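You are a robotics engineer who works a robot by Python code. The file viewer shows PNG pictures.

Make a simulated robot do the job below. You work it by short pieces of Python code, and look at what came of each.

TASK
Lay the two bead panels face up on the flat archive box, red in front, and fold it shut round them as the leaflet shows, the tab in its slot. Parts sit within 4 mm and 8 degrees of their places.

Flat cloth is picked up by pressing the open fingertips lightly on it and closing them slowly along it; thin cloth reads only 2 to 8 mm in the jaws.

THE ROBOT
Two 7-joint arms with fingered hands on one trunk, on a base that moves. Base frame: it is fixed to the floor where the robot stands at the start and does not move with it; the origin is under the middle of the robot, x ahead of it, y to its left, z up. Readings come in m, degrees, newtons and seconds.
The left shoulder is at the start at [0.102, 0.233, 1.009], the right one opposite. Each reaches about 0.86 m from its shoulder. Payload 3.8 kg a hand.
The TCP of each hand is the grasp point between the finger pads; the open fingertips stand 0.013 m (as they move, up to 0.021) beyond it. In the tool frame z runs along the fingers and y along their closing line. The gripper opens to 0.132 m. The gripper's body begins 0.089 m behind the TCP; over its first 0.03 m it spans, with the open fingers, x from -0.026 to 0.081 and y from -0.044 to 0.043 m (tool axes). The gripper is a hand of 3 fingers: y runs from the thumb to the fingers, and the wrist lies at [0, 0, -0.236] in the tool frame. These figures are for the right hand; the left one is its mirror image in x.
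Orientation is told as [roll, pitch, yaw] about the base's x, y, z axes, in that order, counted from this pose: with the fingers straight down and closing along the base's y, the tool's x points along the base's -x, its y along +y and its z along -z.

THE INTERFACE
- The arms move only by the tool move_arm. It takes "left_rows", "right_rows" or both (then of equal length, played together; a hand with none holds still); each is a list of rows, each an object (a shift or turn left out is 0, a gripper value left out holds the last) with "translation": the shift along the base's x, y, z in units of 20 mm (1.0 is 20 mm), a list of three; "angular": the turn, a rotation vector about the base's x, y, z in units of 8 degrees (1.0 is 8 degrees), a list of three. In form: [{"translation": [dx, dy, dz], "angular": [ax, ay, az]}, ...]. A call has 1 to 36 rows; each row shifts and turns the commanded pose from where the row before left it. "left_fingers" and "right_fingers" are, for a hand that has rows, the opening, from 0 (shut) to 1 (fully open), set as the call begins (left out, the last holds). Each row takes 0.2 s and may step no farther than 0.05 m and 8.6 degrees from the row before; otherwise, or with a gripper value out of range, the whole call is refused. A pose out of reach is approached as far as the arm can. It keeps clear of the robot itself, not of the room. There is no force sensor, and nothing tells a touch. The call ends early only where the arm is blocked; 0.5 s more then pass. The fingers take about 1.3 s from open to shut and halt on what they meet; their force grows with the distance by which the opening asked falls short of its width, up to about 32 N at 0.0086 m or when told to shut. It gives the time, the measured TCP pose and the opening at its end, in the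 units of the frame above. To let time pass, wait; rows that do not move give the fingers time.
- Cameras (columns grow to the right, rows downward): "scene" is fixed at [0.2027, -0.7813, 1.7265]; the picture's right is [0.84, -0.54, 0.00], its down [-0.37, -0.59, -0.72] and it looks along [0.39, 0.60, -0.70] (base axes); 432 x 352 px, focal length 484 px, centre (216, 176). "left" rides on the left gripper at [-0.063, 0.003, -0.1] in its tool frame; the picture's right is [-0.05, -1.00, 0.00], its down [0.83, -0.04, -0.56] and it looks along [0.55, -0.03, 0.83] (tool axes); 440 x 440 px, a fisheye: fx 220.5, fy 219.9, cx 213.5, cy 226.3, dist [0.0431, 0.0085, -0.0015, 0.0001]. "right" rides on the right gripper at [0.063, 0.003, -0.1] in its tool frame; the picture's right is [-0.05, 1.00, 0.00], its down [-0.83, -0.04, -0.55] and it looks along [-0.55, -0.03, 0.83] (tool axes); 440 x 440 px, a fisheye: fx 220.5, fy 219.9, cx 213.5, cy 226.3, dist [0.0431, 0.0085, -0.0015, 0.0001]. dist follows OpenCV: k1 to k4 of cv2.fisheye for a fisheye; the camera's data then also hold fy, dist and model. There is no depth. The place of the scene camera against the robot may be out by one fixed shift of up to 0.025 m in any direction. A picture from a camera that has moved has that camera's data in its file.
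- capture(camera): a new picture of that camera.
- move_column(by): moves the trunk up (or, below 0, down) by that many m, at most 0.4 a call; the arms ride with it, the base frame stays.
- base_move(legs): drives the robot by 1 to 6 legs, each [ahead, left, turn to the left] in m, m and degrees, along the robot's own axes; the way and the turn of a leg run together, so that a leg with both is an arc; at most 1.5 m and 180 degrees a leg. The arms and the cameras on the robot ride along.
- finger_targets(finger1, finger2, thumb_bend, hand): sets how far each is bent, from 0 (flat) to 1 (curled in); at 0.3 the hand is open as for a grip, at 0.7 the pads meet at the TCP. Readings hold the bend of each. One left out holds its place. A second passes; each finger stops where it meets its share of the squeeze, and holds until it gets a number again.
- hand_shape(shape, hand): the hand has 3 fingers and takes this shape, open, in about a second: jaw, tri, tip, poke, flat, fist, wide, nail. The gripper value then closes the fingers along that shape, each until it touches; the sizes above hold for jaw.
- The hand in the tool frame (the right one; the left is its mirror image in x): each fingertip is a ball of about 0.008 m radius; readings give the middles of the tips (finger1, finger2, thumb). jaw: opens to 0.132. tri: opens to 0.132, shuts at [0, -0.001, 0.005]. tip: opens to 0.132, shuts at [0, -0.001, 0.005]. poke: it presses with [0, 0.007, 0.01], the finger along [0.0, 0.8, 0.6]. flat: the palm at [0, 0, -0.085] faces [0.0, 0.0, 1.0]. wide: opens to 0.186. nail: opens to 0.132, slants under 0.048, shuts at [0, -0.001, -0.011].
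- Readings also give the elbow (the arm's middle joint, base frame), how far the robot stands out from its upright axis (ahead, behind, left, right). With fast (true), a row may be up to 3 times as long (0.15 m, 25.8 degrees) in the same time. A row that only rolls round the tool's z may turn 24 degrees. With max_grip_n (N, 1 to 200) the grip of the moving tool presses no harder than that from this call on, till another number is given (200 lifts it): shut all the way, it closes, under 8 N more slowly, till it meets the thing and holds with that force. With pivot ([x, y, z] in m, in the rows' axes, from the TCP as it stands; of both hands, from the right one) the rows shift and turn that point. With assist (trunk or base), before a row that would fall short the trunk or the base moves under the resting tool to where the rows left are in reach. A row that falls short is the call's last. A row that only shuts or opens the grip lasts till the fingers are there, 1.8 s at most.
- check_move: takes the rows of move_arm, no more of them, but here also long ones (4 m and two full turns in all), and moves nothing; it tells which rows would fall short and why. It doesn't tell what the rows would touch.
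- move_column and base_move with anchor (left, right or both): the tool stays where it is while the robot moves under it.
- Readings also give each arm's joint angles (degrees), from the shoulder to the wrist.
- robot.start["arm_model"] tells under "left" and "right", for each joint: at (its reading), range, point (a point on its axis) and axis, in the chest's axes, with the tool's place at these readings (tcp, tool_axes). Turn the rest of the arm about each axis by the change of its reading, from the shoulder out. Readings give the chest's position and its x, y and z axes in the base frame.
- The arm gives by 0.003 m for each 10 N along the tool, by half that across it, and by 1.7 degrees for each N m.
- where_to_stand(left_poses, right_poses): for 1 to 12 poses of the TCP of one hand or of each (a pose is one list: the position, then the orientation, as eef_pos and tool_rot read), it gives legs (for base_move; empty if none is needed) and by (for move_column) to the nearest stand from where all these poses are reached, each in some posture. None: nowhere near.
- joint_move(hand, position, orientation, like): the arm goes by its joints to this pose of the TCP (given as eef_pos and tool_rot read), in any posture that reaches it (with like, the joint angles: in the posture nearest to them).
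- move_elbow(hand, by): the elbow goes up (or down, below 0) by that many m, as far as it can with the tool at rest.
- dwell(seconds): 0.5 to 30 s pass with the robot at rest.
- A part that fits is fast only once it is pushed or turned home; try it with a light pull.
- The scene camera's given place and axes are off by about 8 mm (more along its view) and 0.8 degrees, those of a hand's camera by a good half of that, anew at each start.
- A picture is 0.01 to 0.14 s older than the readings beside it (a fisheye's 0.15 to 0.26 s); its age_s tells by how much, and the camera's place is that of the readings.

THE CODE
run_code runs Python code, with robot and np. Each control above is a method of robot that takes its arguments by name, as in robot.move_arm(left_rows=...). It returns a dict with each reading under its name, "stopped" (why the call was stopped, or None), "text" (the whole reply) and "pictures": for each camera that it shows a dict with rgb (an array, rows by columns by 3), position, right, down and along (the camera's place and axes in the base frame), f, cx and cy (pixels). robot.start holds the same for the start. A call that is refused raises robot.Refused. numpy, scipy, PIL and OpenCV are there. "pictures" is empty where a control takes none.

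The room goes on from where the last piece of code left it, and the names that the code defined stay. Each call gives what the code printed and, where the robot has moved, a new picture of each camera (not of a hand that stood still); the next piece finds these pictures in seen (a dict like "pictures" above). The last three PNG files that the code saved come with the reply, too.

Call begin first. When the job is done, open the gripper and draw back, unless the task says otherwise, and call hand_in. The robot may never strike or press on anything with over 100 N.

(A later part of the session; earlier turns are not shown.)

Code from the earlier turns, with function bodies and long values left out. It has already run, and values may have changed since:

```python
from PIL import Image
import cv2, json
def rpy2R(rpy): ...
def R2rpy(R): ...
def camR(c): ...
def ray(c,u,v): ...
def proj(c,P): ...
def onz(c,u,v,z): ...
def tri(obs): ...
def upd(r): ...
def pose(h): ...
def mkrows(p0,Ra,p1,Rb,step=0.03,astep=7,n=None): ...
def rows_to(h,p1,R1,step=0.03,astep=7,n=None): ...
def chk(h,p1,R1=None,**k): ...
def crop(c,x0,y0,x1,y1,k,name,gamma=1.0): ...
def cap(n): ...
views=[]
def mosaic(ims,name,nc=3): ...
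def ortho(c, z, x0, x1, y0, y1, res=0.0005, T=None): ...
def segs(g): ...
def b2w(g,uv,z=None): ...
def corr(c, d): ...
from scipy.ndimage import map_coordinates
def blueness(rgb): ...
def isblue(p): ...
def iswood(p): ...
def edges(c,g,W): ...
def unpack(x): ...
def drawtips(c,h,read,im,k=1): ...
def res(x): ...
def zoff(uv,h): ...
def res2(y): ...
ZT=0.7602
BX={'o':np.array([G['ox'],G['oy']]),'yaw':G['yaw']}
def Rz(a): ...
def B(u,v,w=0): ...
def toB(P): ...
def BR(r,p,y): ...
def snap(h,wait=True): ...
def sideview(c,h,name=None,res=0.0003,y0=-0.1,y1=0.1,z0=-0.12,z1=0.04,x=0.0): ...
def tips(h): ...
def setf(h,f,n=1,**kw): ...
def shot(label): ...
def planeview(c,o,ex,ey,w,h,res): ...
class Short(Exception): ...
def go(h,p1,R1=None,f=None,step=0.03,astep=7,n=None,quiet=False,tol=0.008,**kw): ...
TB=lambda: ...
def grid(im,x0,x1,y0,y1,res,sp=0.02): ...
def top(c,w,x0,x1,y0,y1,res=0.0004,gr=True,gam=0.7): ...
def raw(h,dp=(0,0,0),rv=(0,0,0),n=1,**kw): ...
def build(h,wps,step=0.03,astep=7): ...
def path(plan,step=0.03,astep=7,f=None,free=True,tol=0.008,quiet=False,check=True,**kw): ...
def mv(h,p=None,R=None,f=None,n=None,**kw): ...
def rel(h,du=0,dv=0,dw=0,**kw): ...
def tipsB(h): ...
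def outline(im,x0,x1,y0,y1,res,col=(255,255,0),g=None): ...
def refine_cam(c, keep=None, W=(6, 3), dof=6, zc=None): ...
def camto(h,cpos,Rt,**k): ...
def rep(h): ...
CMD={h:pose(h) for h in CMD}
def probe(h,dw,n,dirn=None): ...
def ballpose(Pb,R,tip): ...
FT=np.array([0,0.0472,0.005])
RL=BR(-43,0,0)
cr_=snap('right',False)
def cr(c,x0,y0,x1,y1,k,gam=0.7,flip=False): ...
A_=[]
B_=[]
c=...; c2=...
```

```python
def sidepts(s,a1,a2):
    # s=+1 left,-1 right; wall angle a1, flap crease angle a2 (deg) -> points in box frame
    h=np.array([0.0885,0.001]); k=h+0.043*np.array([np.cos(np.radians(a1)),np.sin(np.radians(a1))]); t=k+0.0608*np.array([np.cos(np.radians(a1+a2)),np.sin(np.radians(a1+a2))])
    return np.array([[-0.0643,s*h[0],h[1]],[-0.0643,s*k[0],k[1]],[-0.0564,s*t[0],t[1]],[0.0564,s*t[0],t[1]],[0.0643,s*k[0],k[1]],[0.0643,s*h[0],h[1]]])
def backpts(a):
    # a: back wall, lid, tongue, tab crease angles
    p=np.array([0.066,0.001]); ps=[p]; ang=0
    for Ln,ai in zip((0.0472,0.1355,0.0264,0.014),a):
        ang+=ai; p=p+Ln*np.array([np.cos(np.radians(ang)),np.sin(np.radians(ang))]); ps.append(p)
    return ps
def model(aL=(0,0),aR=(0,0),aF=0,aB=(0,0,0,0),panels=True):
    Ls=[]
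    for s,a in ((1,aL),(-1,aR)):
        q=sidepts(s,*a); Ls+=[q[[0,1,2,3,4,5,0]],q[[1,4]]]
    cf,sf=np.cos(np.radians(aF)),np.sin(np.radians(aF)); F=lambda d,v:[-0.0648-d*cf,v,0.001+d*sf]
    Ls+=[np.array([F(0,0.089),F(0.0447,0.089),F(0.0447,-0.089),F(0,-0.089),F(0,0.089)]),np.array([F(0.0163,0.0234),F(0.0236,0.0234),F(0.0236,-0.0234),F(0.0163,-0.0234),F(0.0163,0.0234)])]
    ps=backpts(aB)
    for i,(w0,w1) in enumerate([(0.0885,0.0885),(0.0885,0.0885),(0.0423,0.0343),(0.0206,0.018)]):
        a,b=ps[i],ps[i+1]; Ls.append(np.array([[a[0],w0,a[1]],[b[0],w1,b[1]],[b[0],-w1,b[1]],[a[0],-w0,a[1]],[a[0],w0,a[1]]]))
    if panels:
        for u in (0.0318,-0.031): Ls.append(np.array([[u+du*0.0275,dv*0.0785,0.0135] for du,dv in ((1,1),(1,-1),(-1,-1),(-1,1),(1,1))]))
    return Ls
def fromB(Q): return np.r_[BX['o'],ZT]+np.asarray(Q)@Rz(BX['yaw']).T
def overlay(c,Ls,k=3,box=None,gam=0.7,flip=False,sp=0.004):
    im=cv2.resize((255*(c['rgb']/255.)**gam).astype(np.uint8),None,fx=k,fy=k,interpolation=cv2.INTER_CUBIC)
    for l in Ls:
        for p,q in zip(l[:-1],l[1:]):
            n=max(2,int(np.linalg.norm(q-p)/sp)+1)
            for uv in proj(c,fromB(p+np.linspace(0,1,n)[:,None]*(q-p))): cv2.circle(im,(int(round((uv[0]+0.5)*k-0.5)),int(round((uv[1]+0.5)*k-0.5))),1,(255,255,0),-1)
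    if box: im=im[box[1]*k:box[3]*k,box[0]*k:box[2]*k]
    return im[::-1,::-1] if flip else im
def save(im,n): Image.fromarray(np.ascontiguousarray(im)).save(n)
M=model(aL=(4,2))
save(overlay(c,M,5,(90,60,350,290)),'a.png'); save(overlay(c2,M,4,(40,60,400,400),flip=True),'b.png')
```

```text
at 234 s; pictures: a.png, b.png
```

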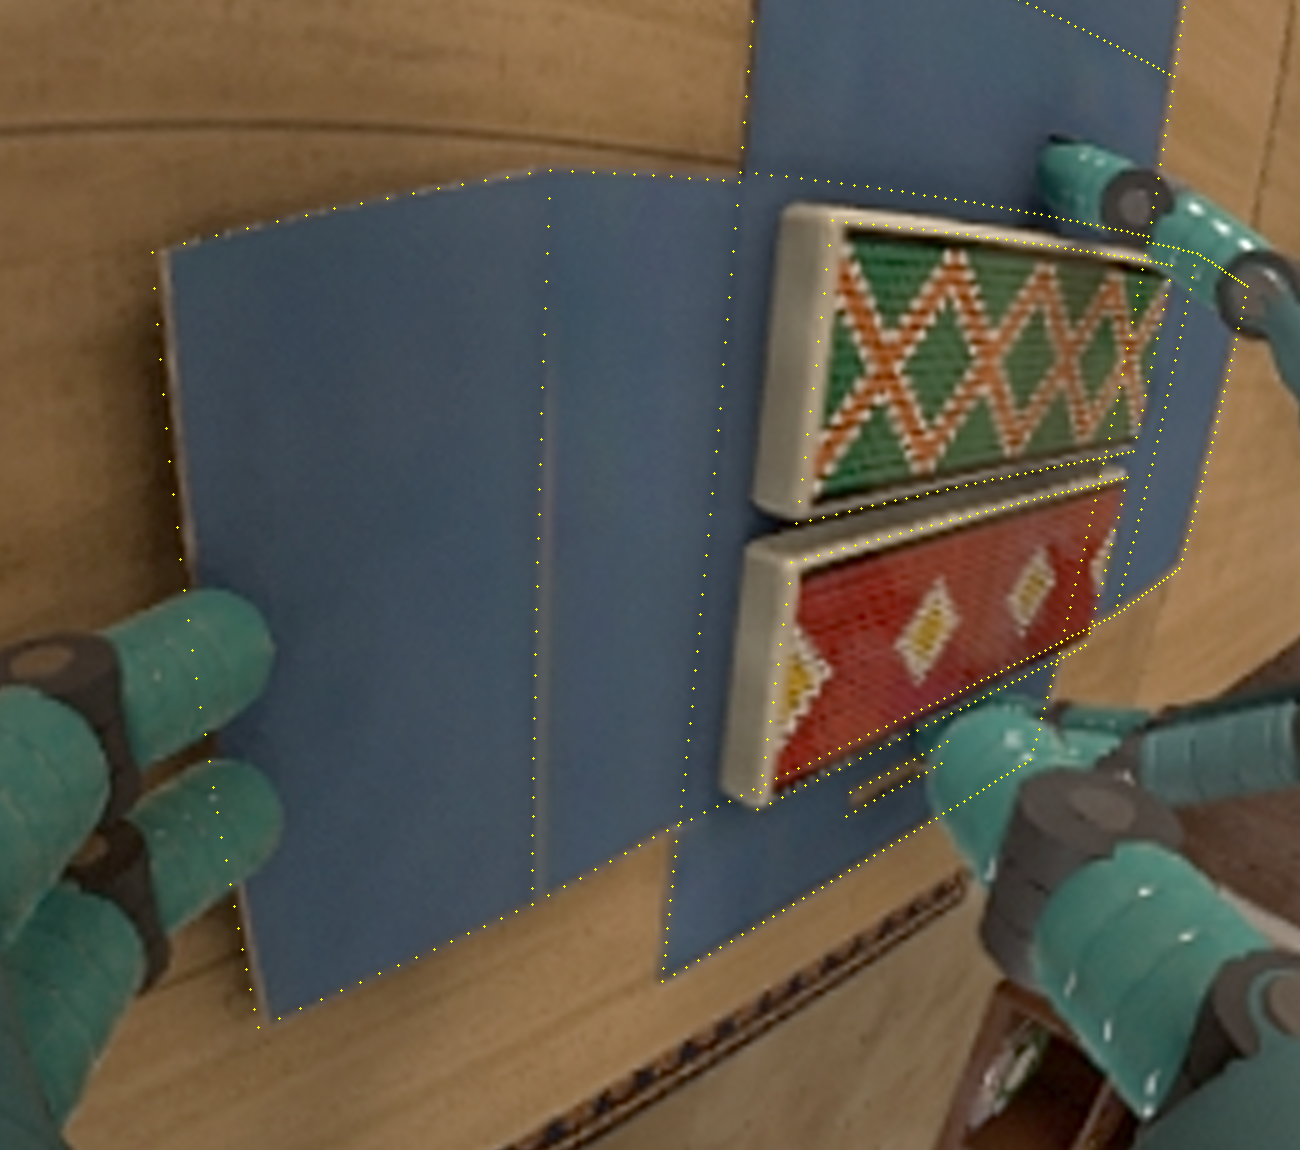

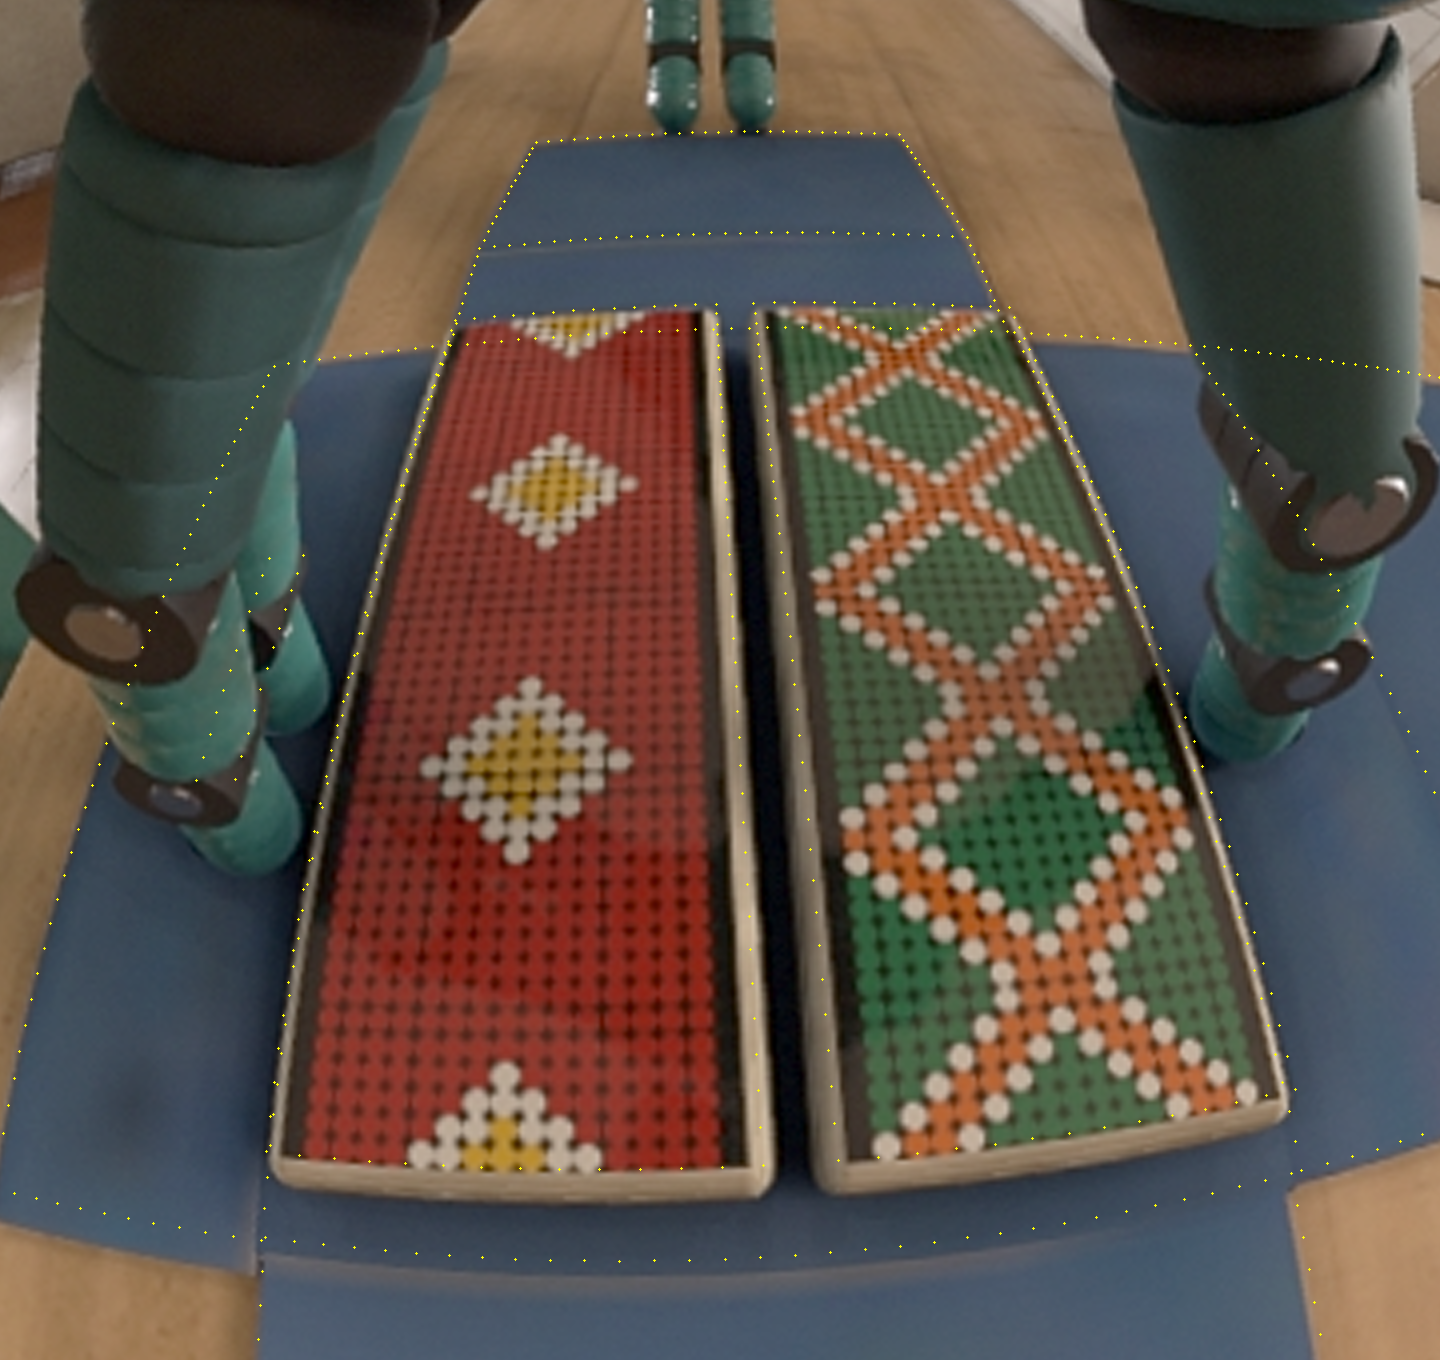

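```python
NT=np.array([0,0.0494,0.014])
def cmdpt(h,tp): return toB(CMD[h][0]+CMD[h][1]@tp)
q=cmdpt('left',NT); r0=np.hypot(q[1]-0.0885,q[2]-0.001); th0=np.degrees(np.arctan2(q[2]-0.001,q[1]-0.0885)); print(q,r0,th0)
def arcL(th,roll,r,tp=NT,u=0.0):
    R=BR(roll,0,0); return (ballpose(B(u,0.0885+r*np.cos(np.radians(th)),0.001+r*np.sin(np.radians(th))),R,tp),R,1)
A_=[];B_=[]
prev=(th0,-43,r0)
for tgt in [(9,-49,r0-0.0002),(15,-53,r0-0.0004),(25,-53,r0-0.0004)]:
    n=4
    path({'left':[arcL(*(np.array(prev)+(np.array(tgt)-prev)*(i+1)/n)) for i in range(n)]},free=False); prev=tgt
    c=snap('left'); c2=snap('right',False); print(tipsB('left')[:2].mean(0)*1000)
    A_.append(cr(c,70,60,300,290,2)); B_.append(cr(c2,140,320,300,430,4,flip=True))
mosaic(A_,'a.png',3); mosaic(B_,'b.png',2)
```

```text
[0.0003 0.1887 0.0112] 0.1007149542713324 5.81109491597398
left B [ -0.6 165.8  65.5] [-49.2   0.1  -0. ] gap 0.0796 err [-0.6 -0.1  2.3] [-0.2  0.1 -0. ] elb [-160.  595.  240.]
[ -1.0226 192.1566  26.693 ]
left B [  0.  166.9  76.2] [-53.    0.2  -0.1] gap 0.0796 err [0.  0.1 1.4] [ 0.   0.2 -0.1] elb [-167.  602.  234.]
[ -0.5147 190.7408  35.4351]
left B [  0.1 162.1  91.3] [-53.    0.2  -0.1] gap 0.0796 err [0.1 1.3 0. ] [ 0.   0.2 -0.1] elb [-162.  600.  242.]
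[ -0.324  185.9175  50.6351]
at 240 s; pictures: scene, left, a.png, b.png
```

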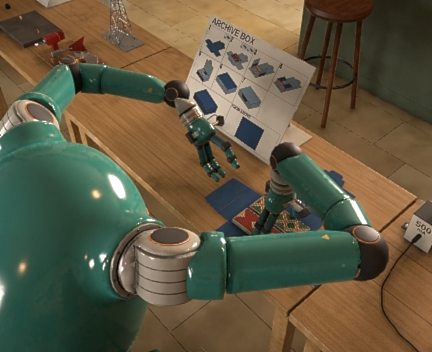

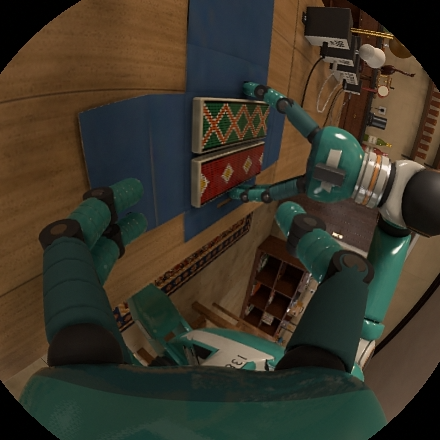

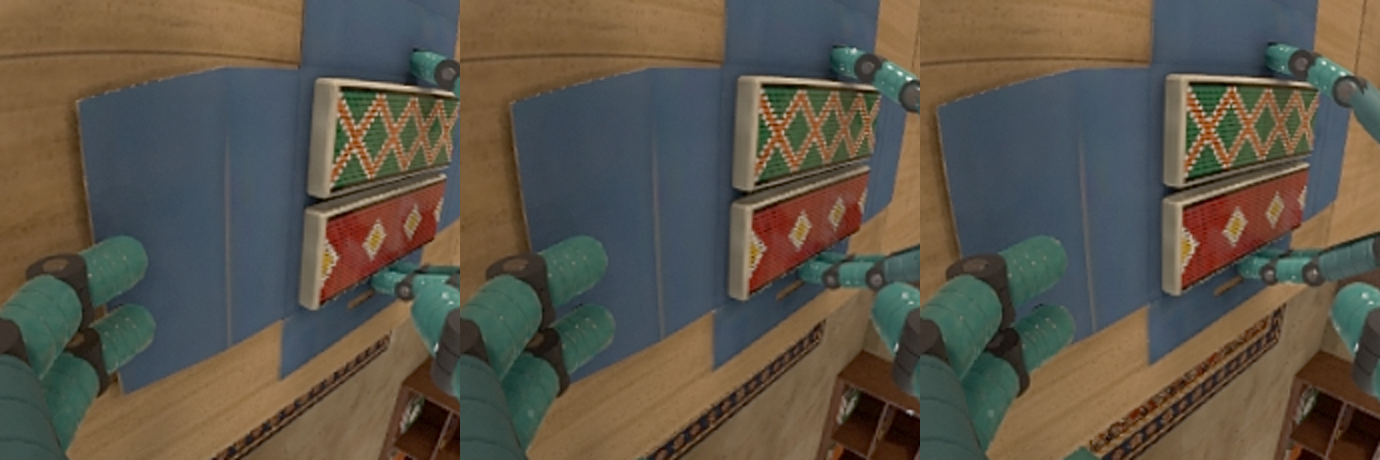

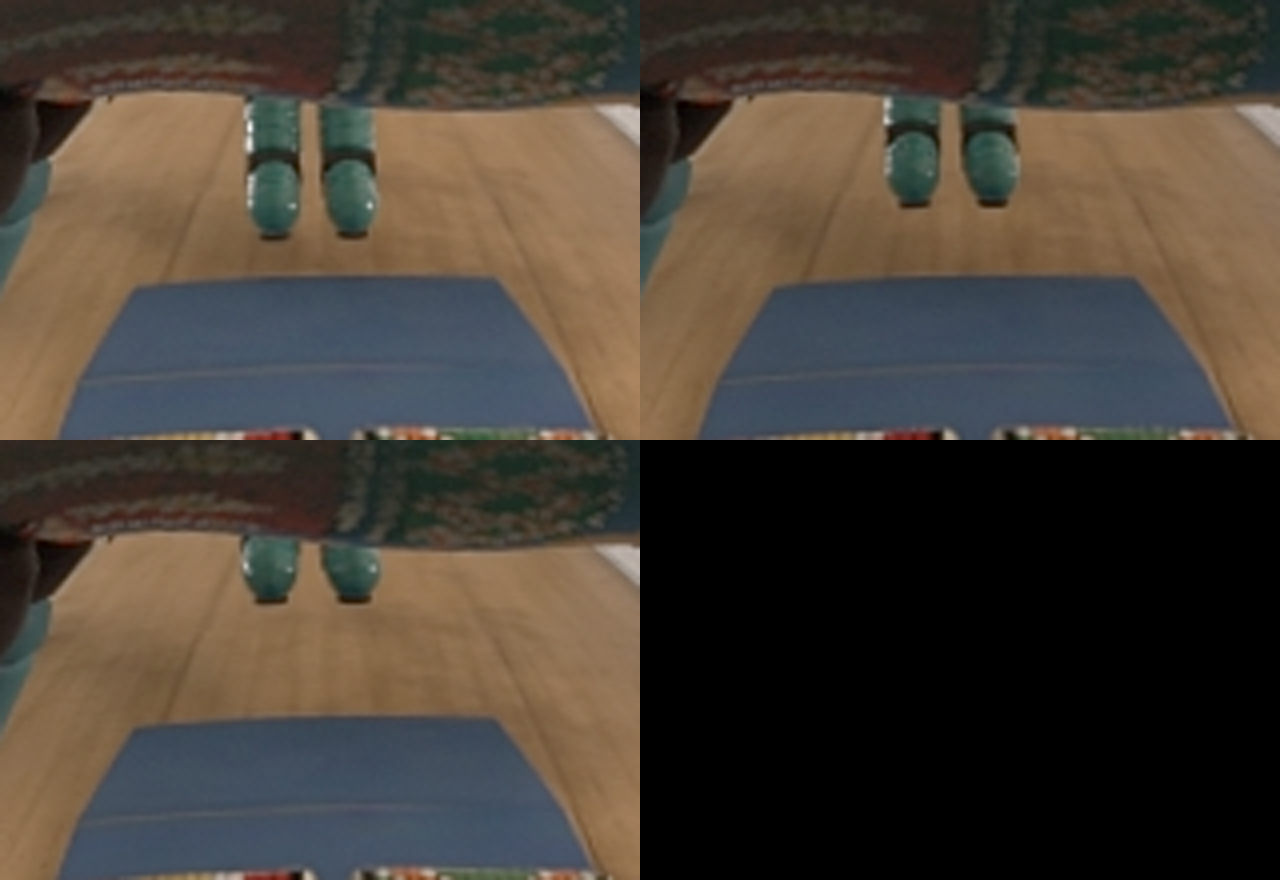

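```python
RL=BR(-46,0,0)
mv('left',ballpose(B(0,0.208,0.04),RL,FT),RL)
mv('left',ballpose(B(0,0.206,0.012),RL,FT),RL,step=0.012)
probe('right',-0.0008,1)
mv('left',ballpose(B(0,0.206,0.0066),RL,FT),RL,free=False)
print(tipsB('left')[:2].mean(0)*1000)
A_=[];B_=[]
for dv in (-0.007,-0.002,-0.002,-0.002):
    probe('left',0,1,(0,dv,0))
    c=snap('left'); c2=snap('right',False); print(tipsB('left')[:2].mean(0)*1000)
    A_.append(cr(c,90,90,240,270,3)); B_.append(cr(c2,160,330,280,390,5,flip=True))
mosaic(A_,'a.png',4); mosaic(B_,'b.png',2)
```

```text
left B [  0.3 180.3  79.2] [-46.    0.   -0.1] gap 0.0797 err [0.3 1.5 1.8] [-0.  -0.  -0.1] elb [-159.  602.  256.]
left B [  0.2 176.6  51.3] [-46.1  -0.   -0.1] gap 0.0797 err [ 0.2 -0.2  1.9] [-0.1  0.  -0.1] elb [-159.  601.  241.]
cmd [  0.5 -20.4   9.4] err [-0.5  0.1  3.1] [ 0.2 -0.   0.1] tips [[74.3, 5.4], [74.7, 5.3], [-73.8, 3.3]] [0.3, 0.3, 0.3]
left B [ -2.  177.7  45.2] [-46.   -0.1  -0. ] gap 0.079 err [-2.   0.9  1.2] [-0.  -0.1 -0. ] elb [-158.  598.  241.]
[ -1.8668 206.7642   7.8472]
cmd [  0.  169.8  44. ] err [0.  2.5 1.5] [ 0.1 -0.1 -0.1] tips [[47.0, 5.2], [47.1, 4.9], [-49.3, 4.1]] [0.46, 0.46, 0.46]
[  0.0854 201.3707   8.1979]
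cmd [  0.  167.8  44. ] err [-0.6  0.2  1.8] [ 0.2 -0.  -0. ] tips [[47.9, 4.7], [47.9, 4.5], [-48.3, 3.4]] [0.46, 0.46, 0.46]
[ -0.1684 197.9739   8.353 ]
cmd [  0.  165.8  44. ] err [-1.1 -0.3  1.8] [ 0.2 -0.  -0. ] tips [[47.9, 4.7], [49.0, 4.7], [-48.3, 3.4]] [0.46, 0.45, 0.46]
[ -0.5726 195.715    8.0577]
cmd [  0.  163.8  44. ] err [-1.6  2.   1.6] [ 0.6 -0.  -0.1] tips [[47.9, 4.7], [48.3, 4.8], [-48.3, 3.4]] [0.46, 0.46, 0.46]
[ -0.7268 196.6733   7.2163]
at 247 s; pictures: scene, left, a.png, b.png
```

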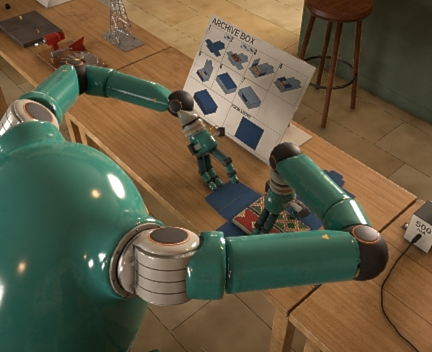

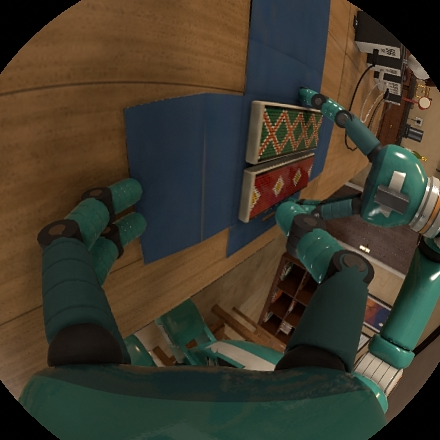

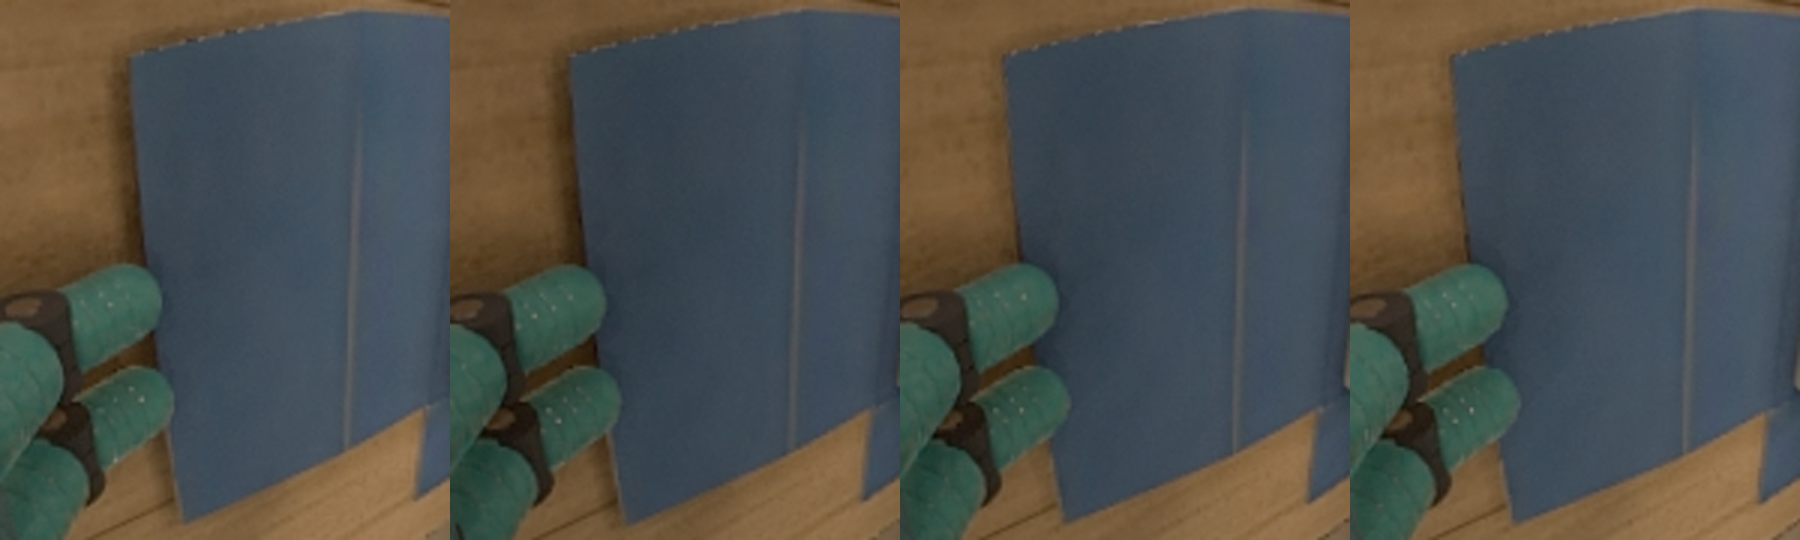

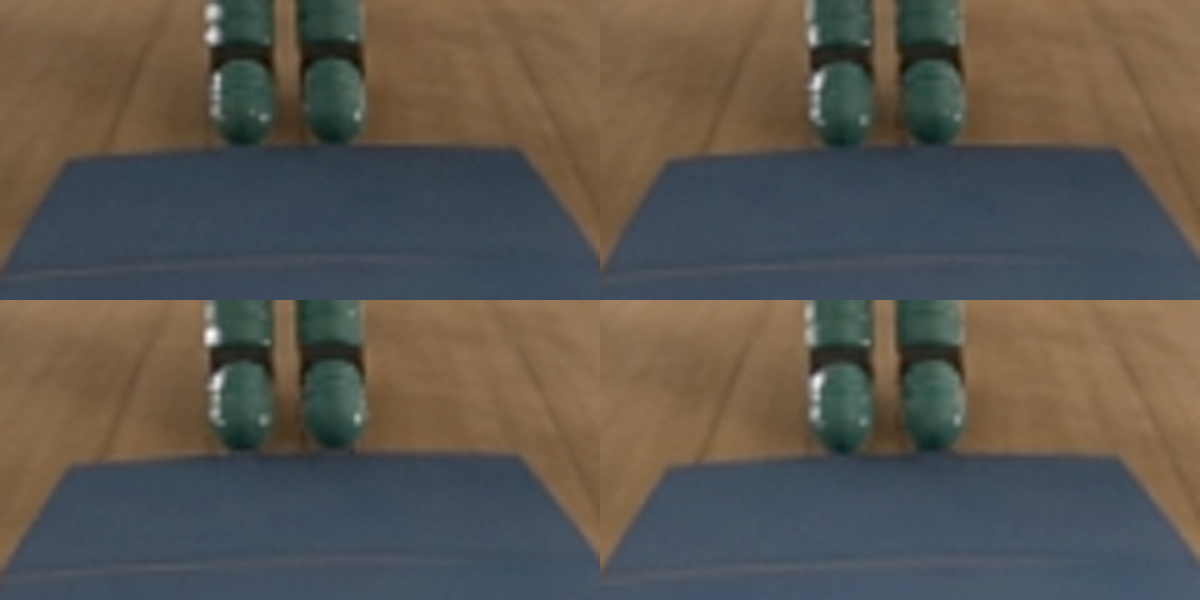

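```python
print(cmdpt('left',NT)*1000)
seq=[(0,-46,0.1003),(1.2,-49,0.1001),(2.5,-53,0.0999),(4,-57,0.0997),(6,-60,0.0995),(8,-62,0.0994),(11,-62,0.0993),(15,-62,0.0992),(20,-62,0.099),(25,-62,0.099),(30,-62,0.099),(35,-62,0.099),(40,-62,0.099)]
path({'left':[arcL(*s) for s in seq]},free=False)
c=snap('left'); c2=snap('right',False); print(tipsB('left')[:2].mean(0)*1000)
M=model(aL=(40,0))
save(overlay(c,M,4,(40,40,380,320)),'a.png')
```

```text
[  0.     188.0542  -1.2345]
left B [ -1.4 152.1 114.5] [-61.8   0.3  -0.1] gap 0.0789 err [-1.4 -1.4 -0.3] [ 0.2  0.3 -0.1] elb [-174.  605.  224.]
[ -1.9504 170.1916  69.4928]
at 251 s; pictures: scene, left, a.png
```

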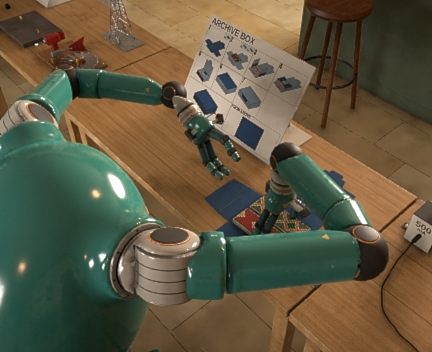

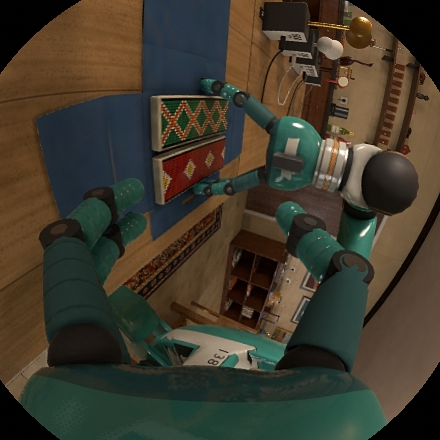

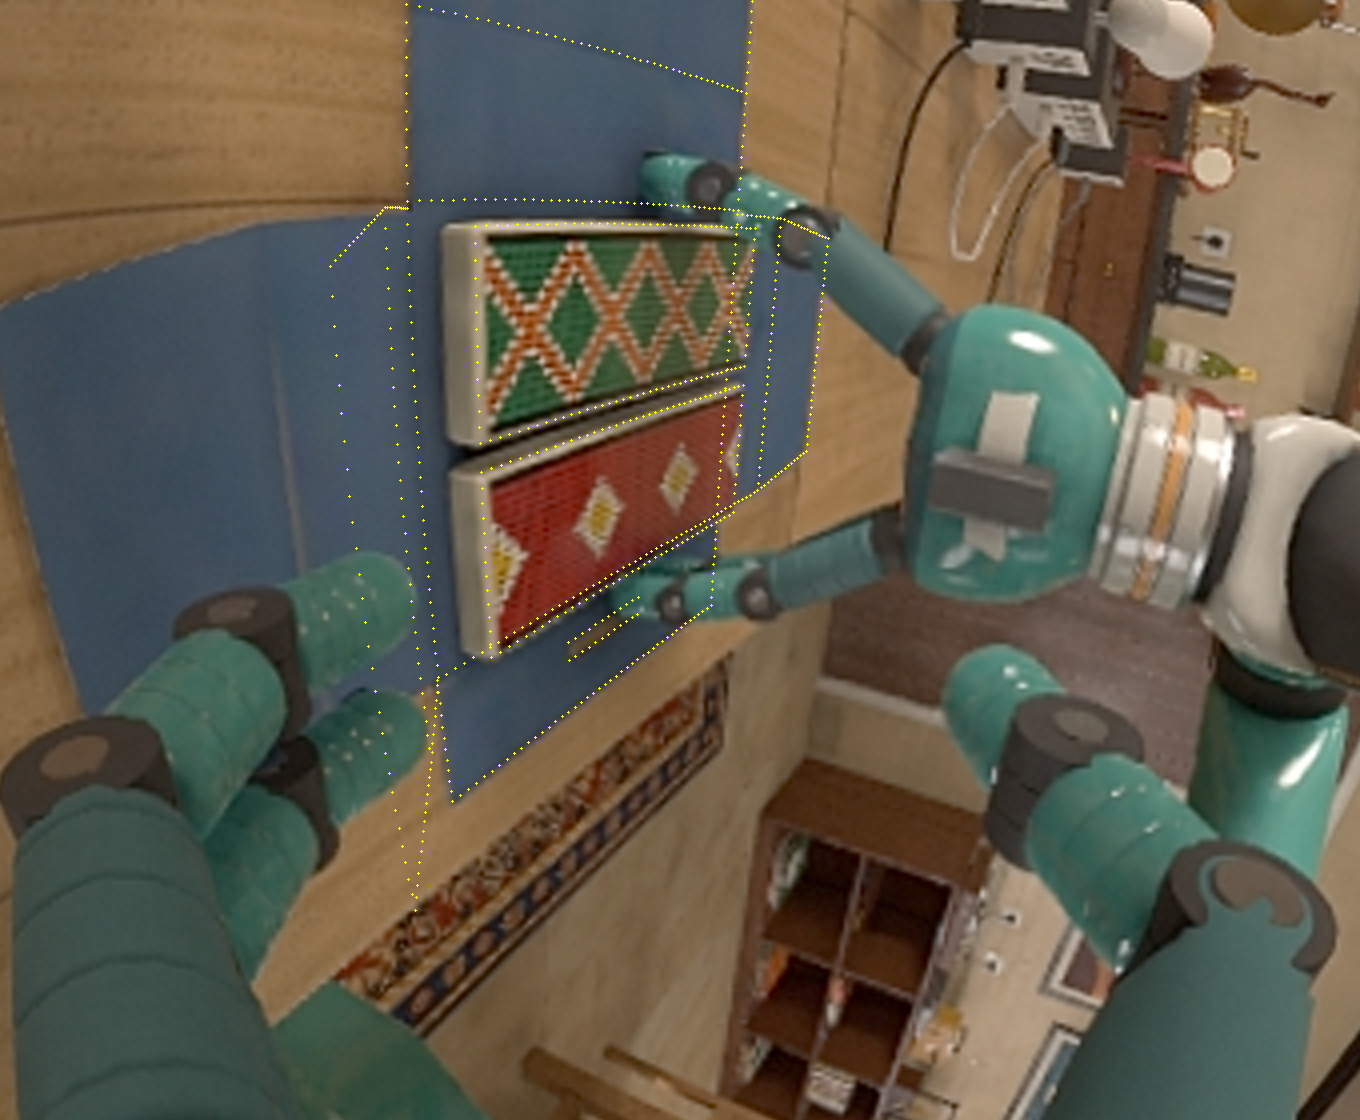

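```python
rv_=[v for v in views if v['hand']=='right' and v['read']['t']>220]
def shift(a,b,box):
    x0,y0,x1,y1=box; ga=cv2.cvtColor(a['rgb'],cv2.COLOR_RGB2GRAY).astype(np.float32)[y0:y1,x0:x1]; gb=cv2.cvtColor(b['rgb'],cv2.COLOR_RGB2GRAY).astype(np.float32)[y0:y1,x0:x1]
    Wm=np.eye(2,3,dtype=np.float32)
    try: cv2.findTransformECC(ga,gb,Wm,cv2.MOTION_TRANSLATION,(3,100,1e-5),None,3)
    except Exception: return np.array([np.nan]*2)
    return Wm[:,2]
def edge_y(v,x):
    bl=blueness(v['rgb'])[350:378,x-3:x+4].mean(1); k=np.where(bl>5)[0]; k=k[0] if len(k) else 1
    return 350+k-1+(5-bl[k-1])/(bl[k]-bl[k-1])
for v in rv_:
    print(v['read']['t'],'panel',shift(rv_[0],v,(110,130,310,290)).round(2),'table',shift(rv_[0],v,(340,20,420,90)).round(2),'leaflet',shift(rv_[0],v,(110,360,160,400)).round(2),'edge',round(edge_y(v,190),2),round(edge_y(v,250),2))
```

```text
224.1 panel [0. 0.] table [-0. -0.] leaflet [-0. -0.] edge 358.88 357.34
226.4 panel [-0.08 -0.2 ] table [-0.16 -0.15] leaflet [0.09 0.04] edge 358.72 357.23
227.6 panel [-0.05 -0.23] table [-0.1  -0.12] leaflet [0.09 0.11] edge 358.79 357.32
228.8 panel [ 0.01 -0.31] table [-0.17 -0.18] leaflet [ 0.08 -0.  ] edge 358.6 357.11
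229.9 panel [ 0.11 -0.51] table [-0.12 -0.14] leaflet [0.19 0.09] edge 358.59 357.22
231.1 panel [ 0.15 -0.43] table [0.08 0.04] leaflet [ 0.06 -0.05] edge 359.09 357.72
232.2 panel [ 0.45 -0.81] table [0.04 0.  ] leaflet [0.32 0.26] edge 361.67 360.51
233.1 panel [-0.14 -0.64] table [-0.16 -0.2 ] leaflet [0.09 0.08] edge 363.18 362.04
234.3 panel [ 0.25 -1.14] table [-0.09 -0.14] leaflet [0.32 0.33] edge 365.31 364.17
236.1 panel [ 0.34 -1.15] table [-0.04 -0.1 ] leaflet [0.31 0.23] edge 360.03 358.71
237.9 panel [ 0.42 -1.06] table [ 0.07 -0.01] leaflet [0.11 0.  ] edge 360.09 358.79
239.6 panel [ 0.61 -1.29] table [-0.08 -0.15] leaflet [ 0.02 -0.15] edge 360.0 358.51
243.6 panel [ 0.6  -1.01] table [0.39 0.25] leaflet [ 0.13 -0.18] edge 359.92 358.62
244.7 panel [ 0.86 -1.27] table [0.12 0.06] leaflet [ 0.16 -0.03] edge 359.84 358.41
245.9 panel [ 0.24 -0.89] table [0.14 0.04] leaflet [ 0.07 -0.07] edge 358.53 357.17
247.0 panel [ 0.78 -1.83] table [ 0.08 -0.06] leaflet [0.59 0.4 ] edge 358.18 357.01
250.5 panel [ 0.78 -1.97] table [ 0.11 -0.05] leaflet [0.12 0.04] edge 358.83 357.36
at 251 s; pictures: none, as the robot has not moved
```

```python
roll=-41; RL=BR(roll,0,0)
mv('left',ballpose(B(0,0.208,0.04),RL,FT),RL)
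mv('left',ballpose(B(0,0.204,0.012),RL,FT),RL,step=0.012)
mv('left',ballpose(B(0,0.204,0.0062),RL,FT),RL,free=False)
A_=[];B_=[]
def step_ball(v,w,roll=None,n=1,shots=True):
    R=RL if roll is None else BR(roll,0,0)
    mv('left',ballpose(B(0,v,w),R,FT),R,n=n,free=False,quiet=True,check=False)
    c=snap('left',False); c2=snap('right',False)
    print('cmd',v,w,'ball',(tipsB('left')[:2].mean(0)*1000).round(1),'fy',tips('left')[:2,1]*1000,'edge',round((edge_y(c2,190)-358.7)*1.43,1),'panel',shift(rv_[0],c2,(110,130,310,290)).round(2))
    A_.append(cr(c,90,90,240,270,2)); B_.append(cr(c2,160,330,280,390,4,flip=True)); return c,c2
for v,w in [(0.198,0.0062),(0.195,0.0062),(0.1935,0.0062),(0.193,0.009),(0.1925,0.012),(0.192,0.015)]:
    c,c2=step_ball(v,w)
mosaic(A_,'a.png',6); mosaic(B_,'b.png',3)
```

```text
left B [ -1.2 175.3  76. ] [-41.2   0.   -0.1] gap 0.0798 err [-1.2 -0.3  1.3] [-0.2  0.  -0.1] elb [-146.  591.  272.]
left B [ -0.1 171.8  45.4] [-41.3   0.   -0.2] gap 0.0798 err [-0.1  0.2 -1.3] [-0.3  0.  -0.2] elb [-143.  585.  252.]
left B [  0.7 171.8  42.5] [-40.9   0.2  -0.1] gap 0.0783 err [0.7 0.1 1.6] [ 0.1  0.2 -0.1] elb [-143.  587.  252.]
cmd 0.198 0.0062 ball [ -0.5 196.8   7.5] fy [47.3 47.1] edge -0.5 panel [ 1.16 -2.62]
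cmd 0.195 0.0062 ball [ -1.2 195.9   8.2] fy [47.7 47.8] edge -0.2 panel [ 0.54 -2.31]
cmd 0.1935 0.0062 ball [  0.3 194.9   8.2] fy [47.7 47.8] edge -0.9 panel [ 1.05 -2.63]
cmd 0.193 0.009 ball [  0.5 196.    7.7] fy [49.6 49.9] edge -0.8 panel [ 1.13 -2.59]
cmd 0.1925 0.012 ball [ -0.6 194.7  11. ] fy [49.3 49.3] edge 0.4 panel [ 1.05 -2.62]
cmd 0.192 0.015 ball [ -0.3 194.8  14.9] fy [47.9 49.5] edge 5.3 panel [ 1.   -2.68]
at 257 s; pictures: scene, left, a.png, b.png
```

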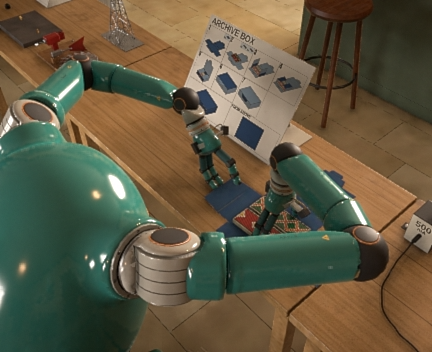

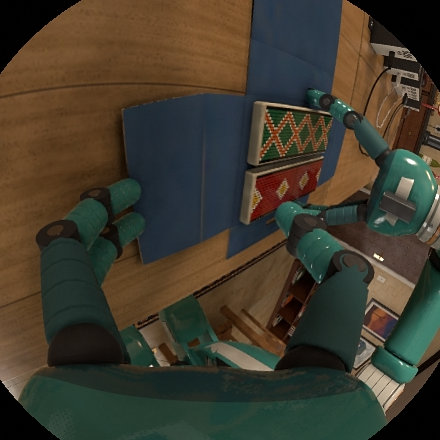

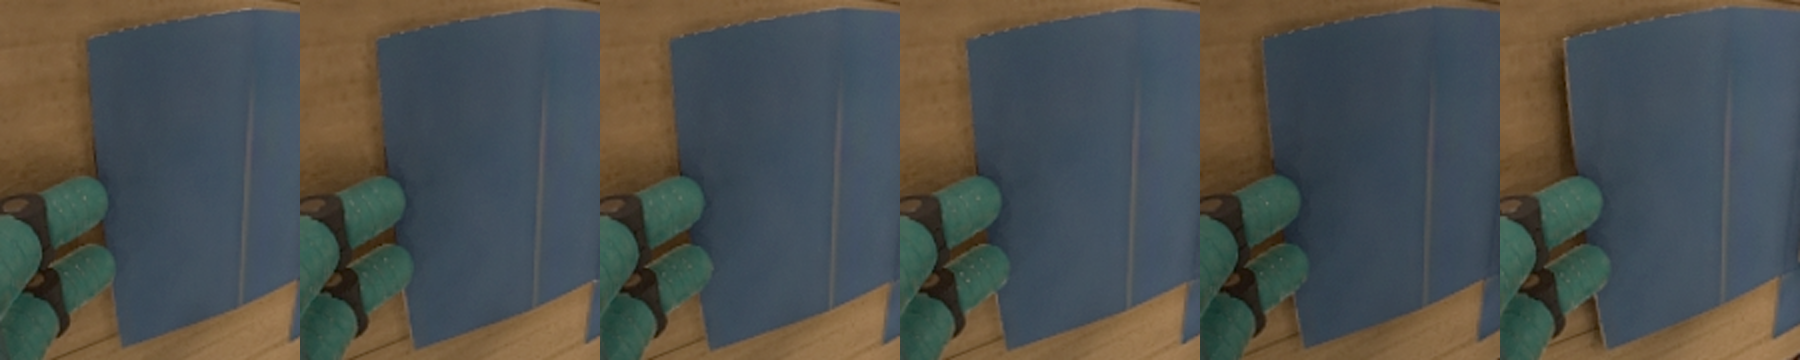

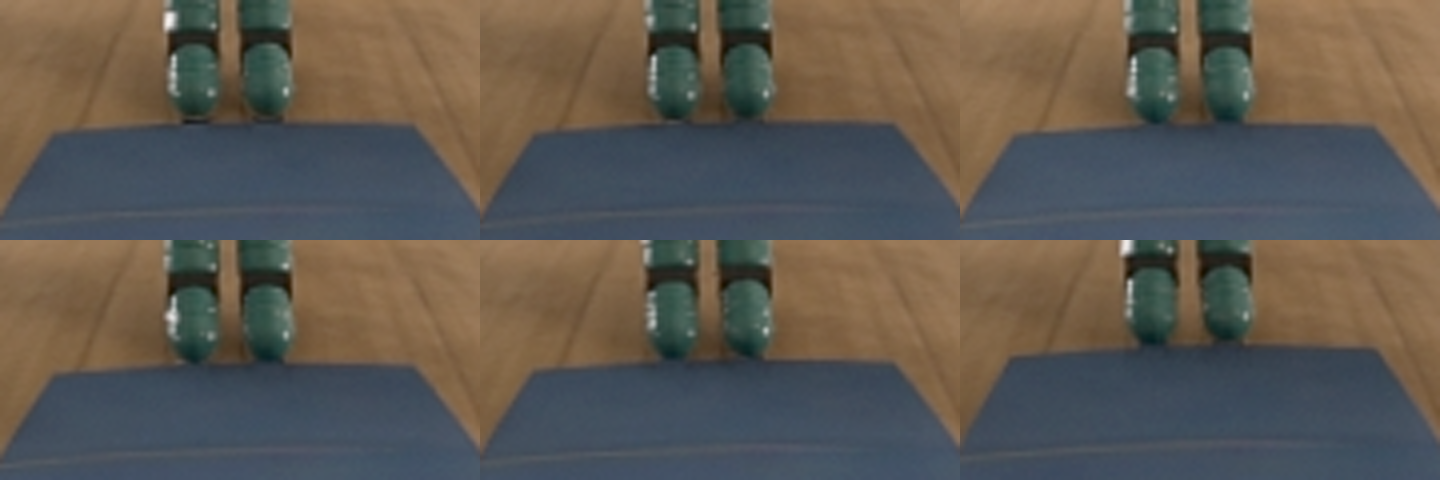

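```python
A_=[];B_=[]
for th,ex_ in [(5.5,0.3),(7.5,0.6),(10,0.8),(13,1.0),(17,1.2),(22,1.3)]:
    v=0.1922-0.103*(1-np.cos(np.radians(th)))-ex_/1000; w=0.0086+0.103*np.sin(np.radians(th))
    c,c2=step_ball(round(v,4),round(w,4),n=2)
    if (edge_y(c2,190)-358.7)*1.43<4 and th<11: break
mosaic(A_,'a.png',6); mosaic([cr(views[-1-2*i],140,330,300,430,3,flip=True) for i in range(len(A_))][::-1],'b.png',3)
```

```text
cmd 0.1914 0.0185 ball [ -0.9 193.   17.9] fy [47.9 47.8] edge 8.7 panel [ 0.5  -2.66]
cmd 0.1907 0.022 ball [  0.2 192.8  22.2] fy [47.9 47.8] edge 12.5 panel [ 0.94 -3.27]
cmd 0.1898 0.0265 ball [ -0.1 192.2  26.3] fy [47.9 47.8] edge 16.4 panel [ 0.75 -3.42]
cmd 0.1886 0.0318 ball [ -0.7 190.3  33.2] fy [47.  47.2] edge 21.8 panel [ 1.31 -3.57]
cmd 0.1865 0.0387 ball [ -0.1 188.2  38.8] fy [47.  47.2] edge -272.7 panel [ 0.72 -3.76]
cmd 0.1834 0.0472 ball [ -2.  184.7  48.6] fy [47.  47.2] edge -49.4 panel [ 0.66 -3.9 ]
at 263 s; pictures: scene, left, a.png, b.png
```

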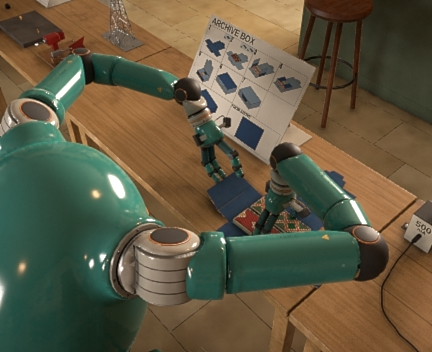

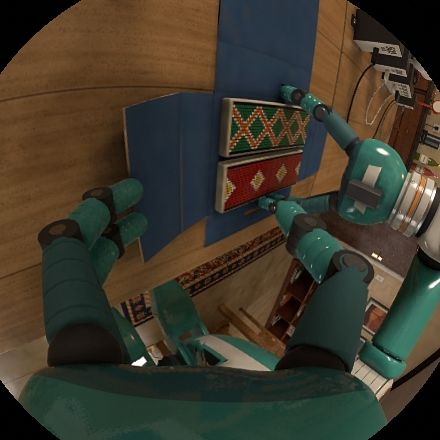

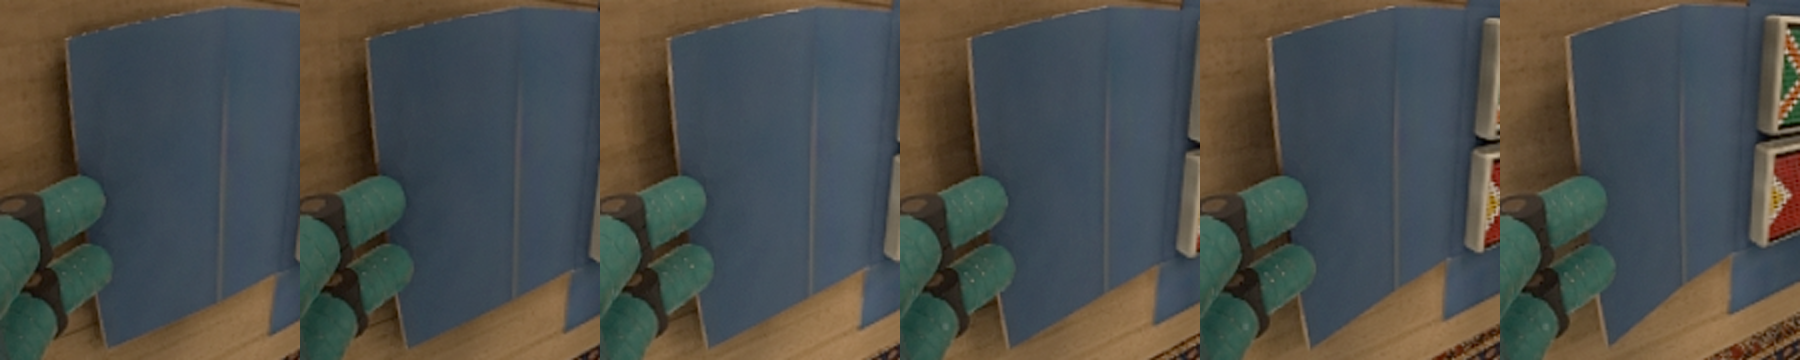

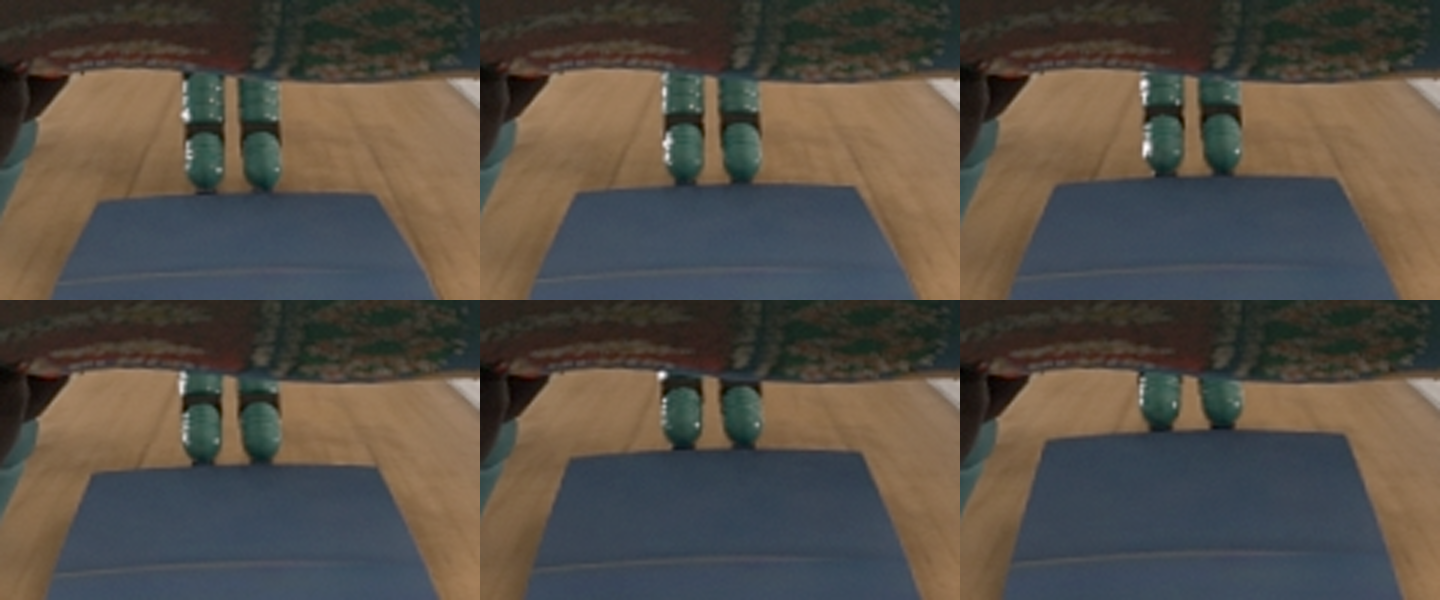

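```python
from scipy.ndimage import gaussian_filter
def gradim(c):
    if 'grad' not in c:
        b=gaussian_filter(blueness(c['rgb'])/(c['rgb'].astype(float).sum(-1)+60)*200,0.8); gy,gx=np.gradient(b); c['grad']=(gx,gy)
    return c['grad']
def linescore(c,Ls,sp=0.003):
    gx,gy=gradim(c); tot=0
    for l in Ls:
        for p,q in zip(l[:-1],l[1:]):
            n=max(3,int(np.linalg.norm(q-p)/sp)); uv=proj(c,fromB(p+np.linspace(0,1,n)[:,None]*(q-p)))
            t=np.gradient(uv,axis=0); t/=np.linalg.norm(t,axis=1)[:,None]+1e-9
            a=map_coordinates(gx,uv.T[::-1],order=1); b=map_coordinates(gy,uv.T[::-1],order=1)
            tot+=np.minimum(abs(a*t[:,1]-b*t[:,0]),15).sum()
    return tot
def fitside(cs,s,r1,r2,st=2):
    best=None
    f=lambda a1,a2:sum(linescore(c,[sidepts(s,a1,a2)]) for c in cs)
    for a1 in np.arange(r1[0],r1[1]+.1,st):
        for a2 in np.arange(r2[0],r2[1]+.1,st):
            v=f(a1,a2)
            if best is None or v>best[0]: best=(v,a1,a2)
    b=best
    for d1 in np.arange(-st,st+.1,0.5):
        for d2 in np.arange(-2*st,2*st+.1,0.5):
            v=f(b[1]+d1,b[2]+d2)
            if v>best[0]: best=(v,b[1]+d1,b[2]+d2)
    return float(best[1]),float(best[2])
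BX0={'o':BX['o'].copy(),'yaw':BX['yaw']}
for th,ex_ in [(28,1.6),(35,2.0)]:
    v=0.1922-0.103*(1-np.cos(np.radians(th)))-ex_/1000; w=0.0086+0.103*np.sin(np.radians(th))
    mv('left',ballpose(B(0,v,w),RL,FT),RL,n=3,free=False)
c=snap('left'); c2=snap('right',False)
rel('left',0,0.03,-0.0,n=4)
c3=snap('left'); c4=snap('right',False)
BX['o']=B(0,-0.0015)[:2]
a=fitside([c,c2],1,(0,40),(0,50)); b=fitside([c3,c4],1,(0,40),(0,50)); print(a,b)
save(overlay(c,model(aL=a),4,(60,40,380,300)),'a.png'); save(overlay(c3,model(aL=b),4,(60,40,380,300)),'b.png')
```

```text
left B [ -0.3 146.3  92.3] [-40.9   0.2  -0.1] gap 0.0788 err [-0.3  0.1  0.6] [ 0.1  0.2 -0.1] elb [-128.  569.  275.]
left B [ -1.2 139.4 103.4] [-40.9   0.2  -0.1] gap 0.0788 err [-1.2  0.1  1. ] [ 0.1  0.2 -0.1] elb [-123.  566.  283.]
left B [  0.4 170.2 103.1] [-40.9   0.2  -0.1] gap 0.0788 err [0.4 1.  0.7] [ 0.1  0.2 -0.1] elb [-138.  587.  280.]
(-1.0, 2.0) (-1.5, 4.0)
at 267 s; pictures: scene, left, a.png, b.png
```

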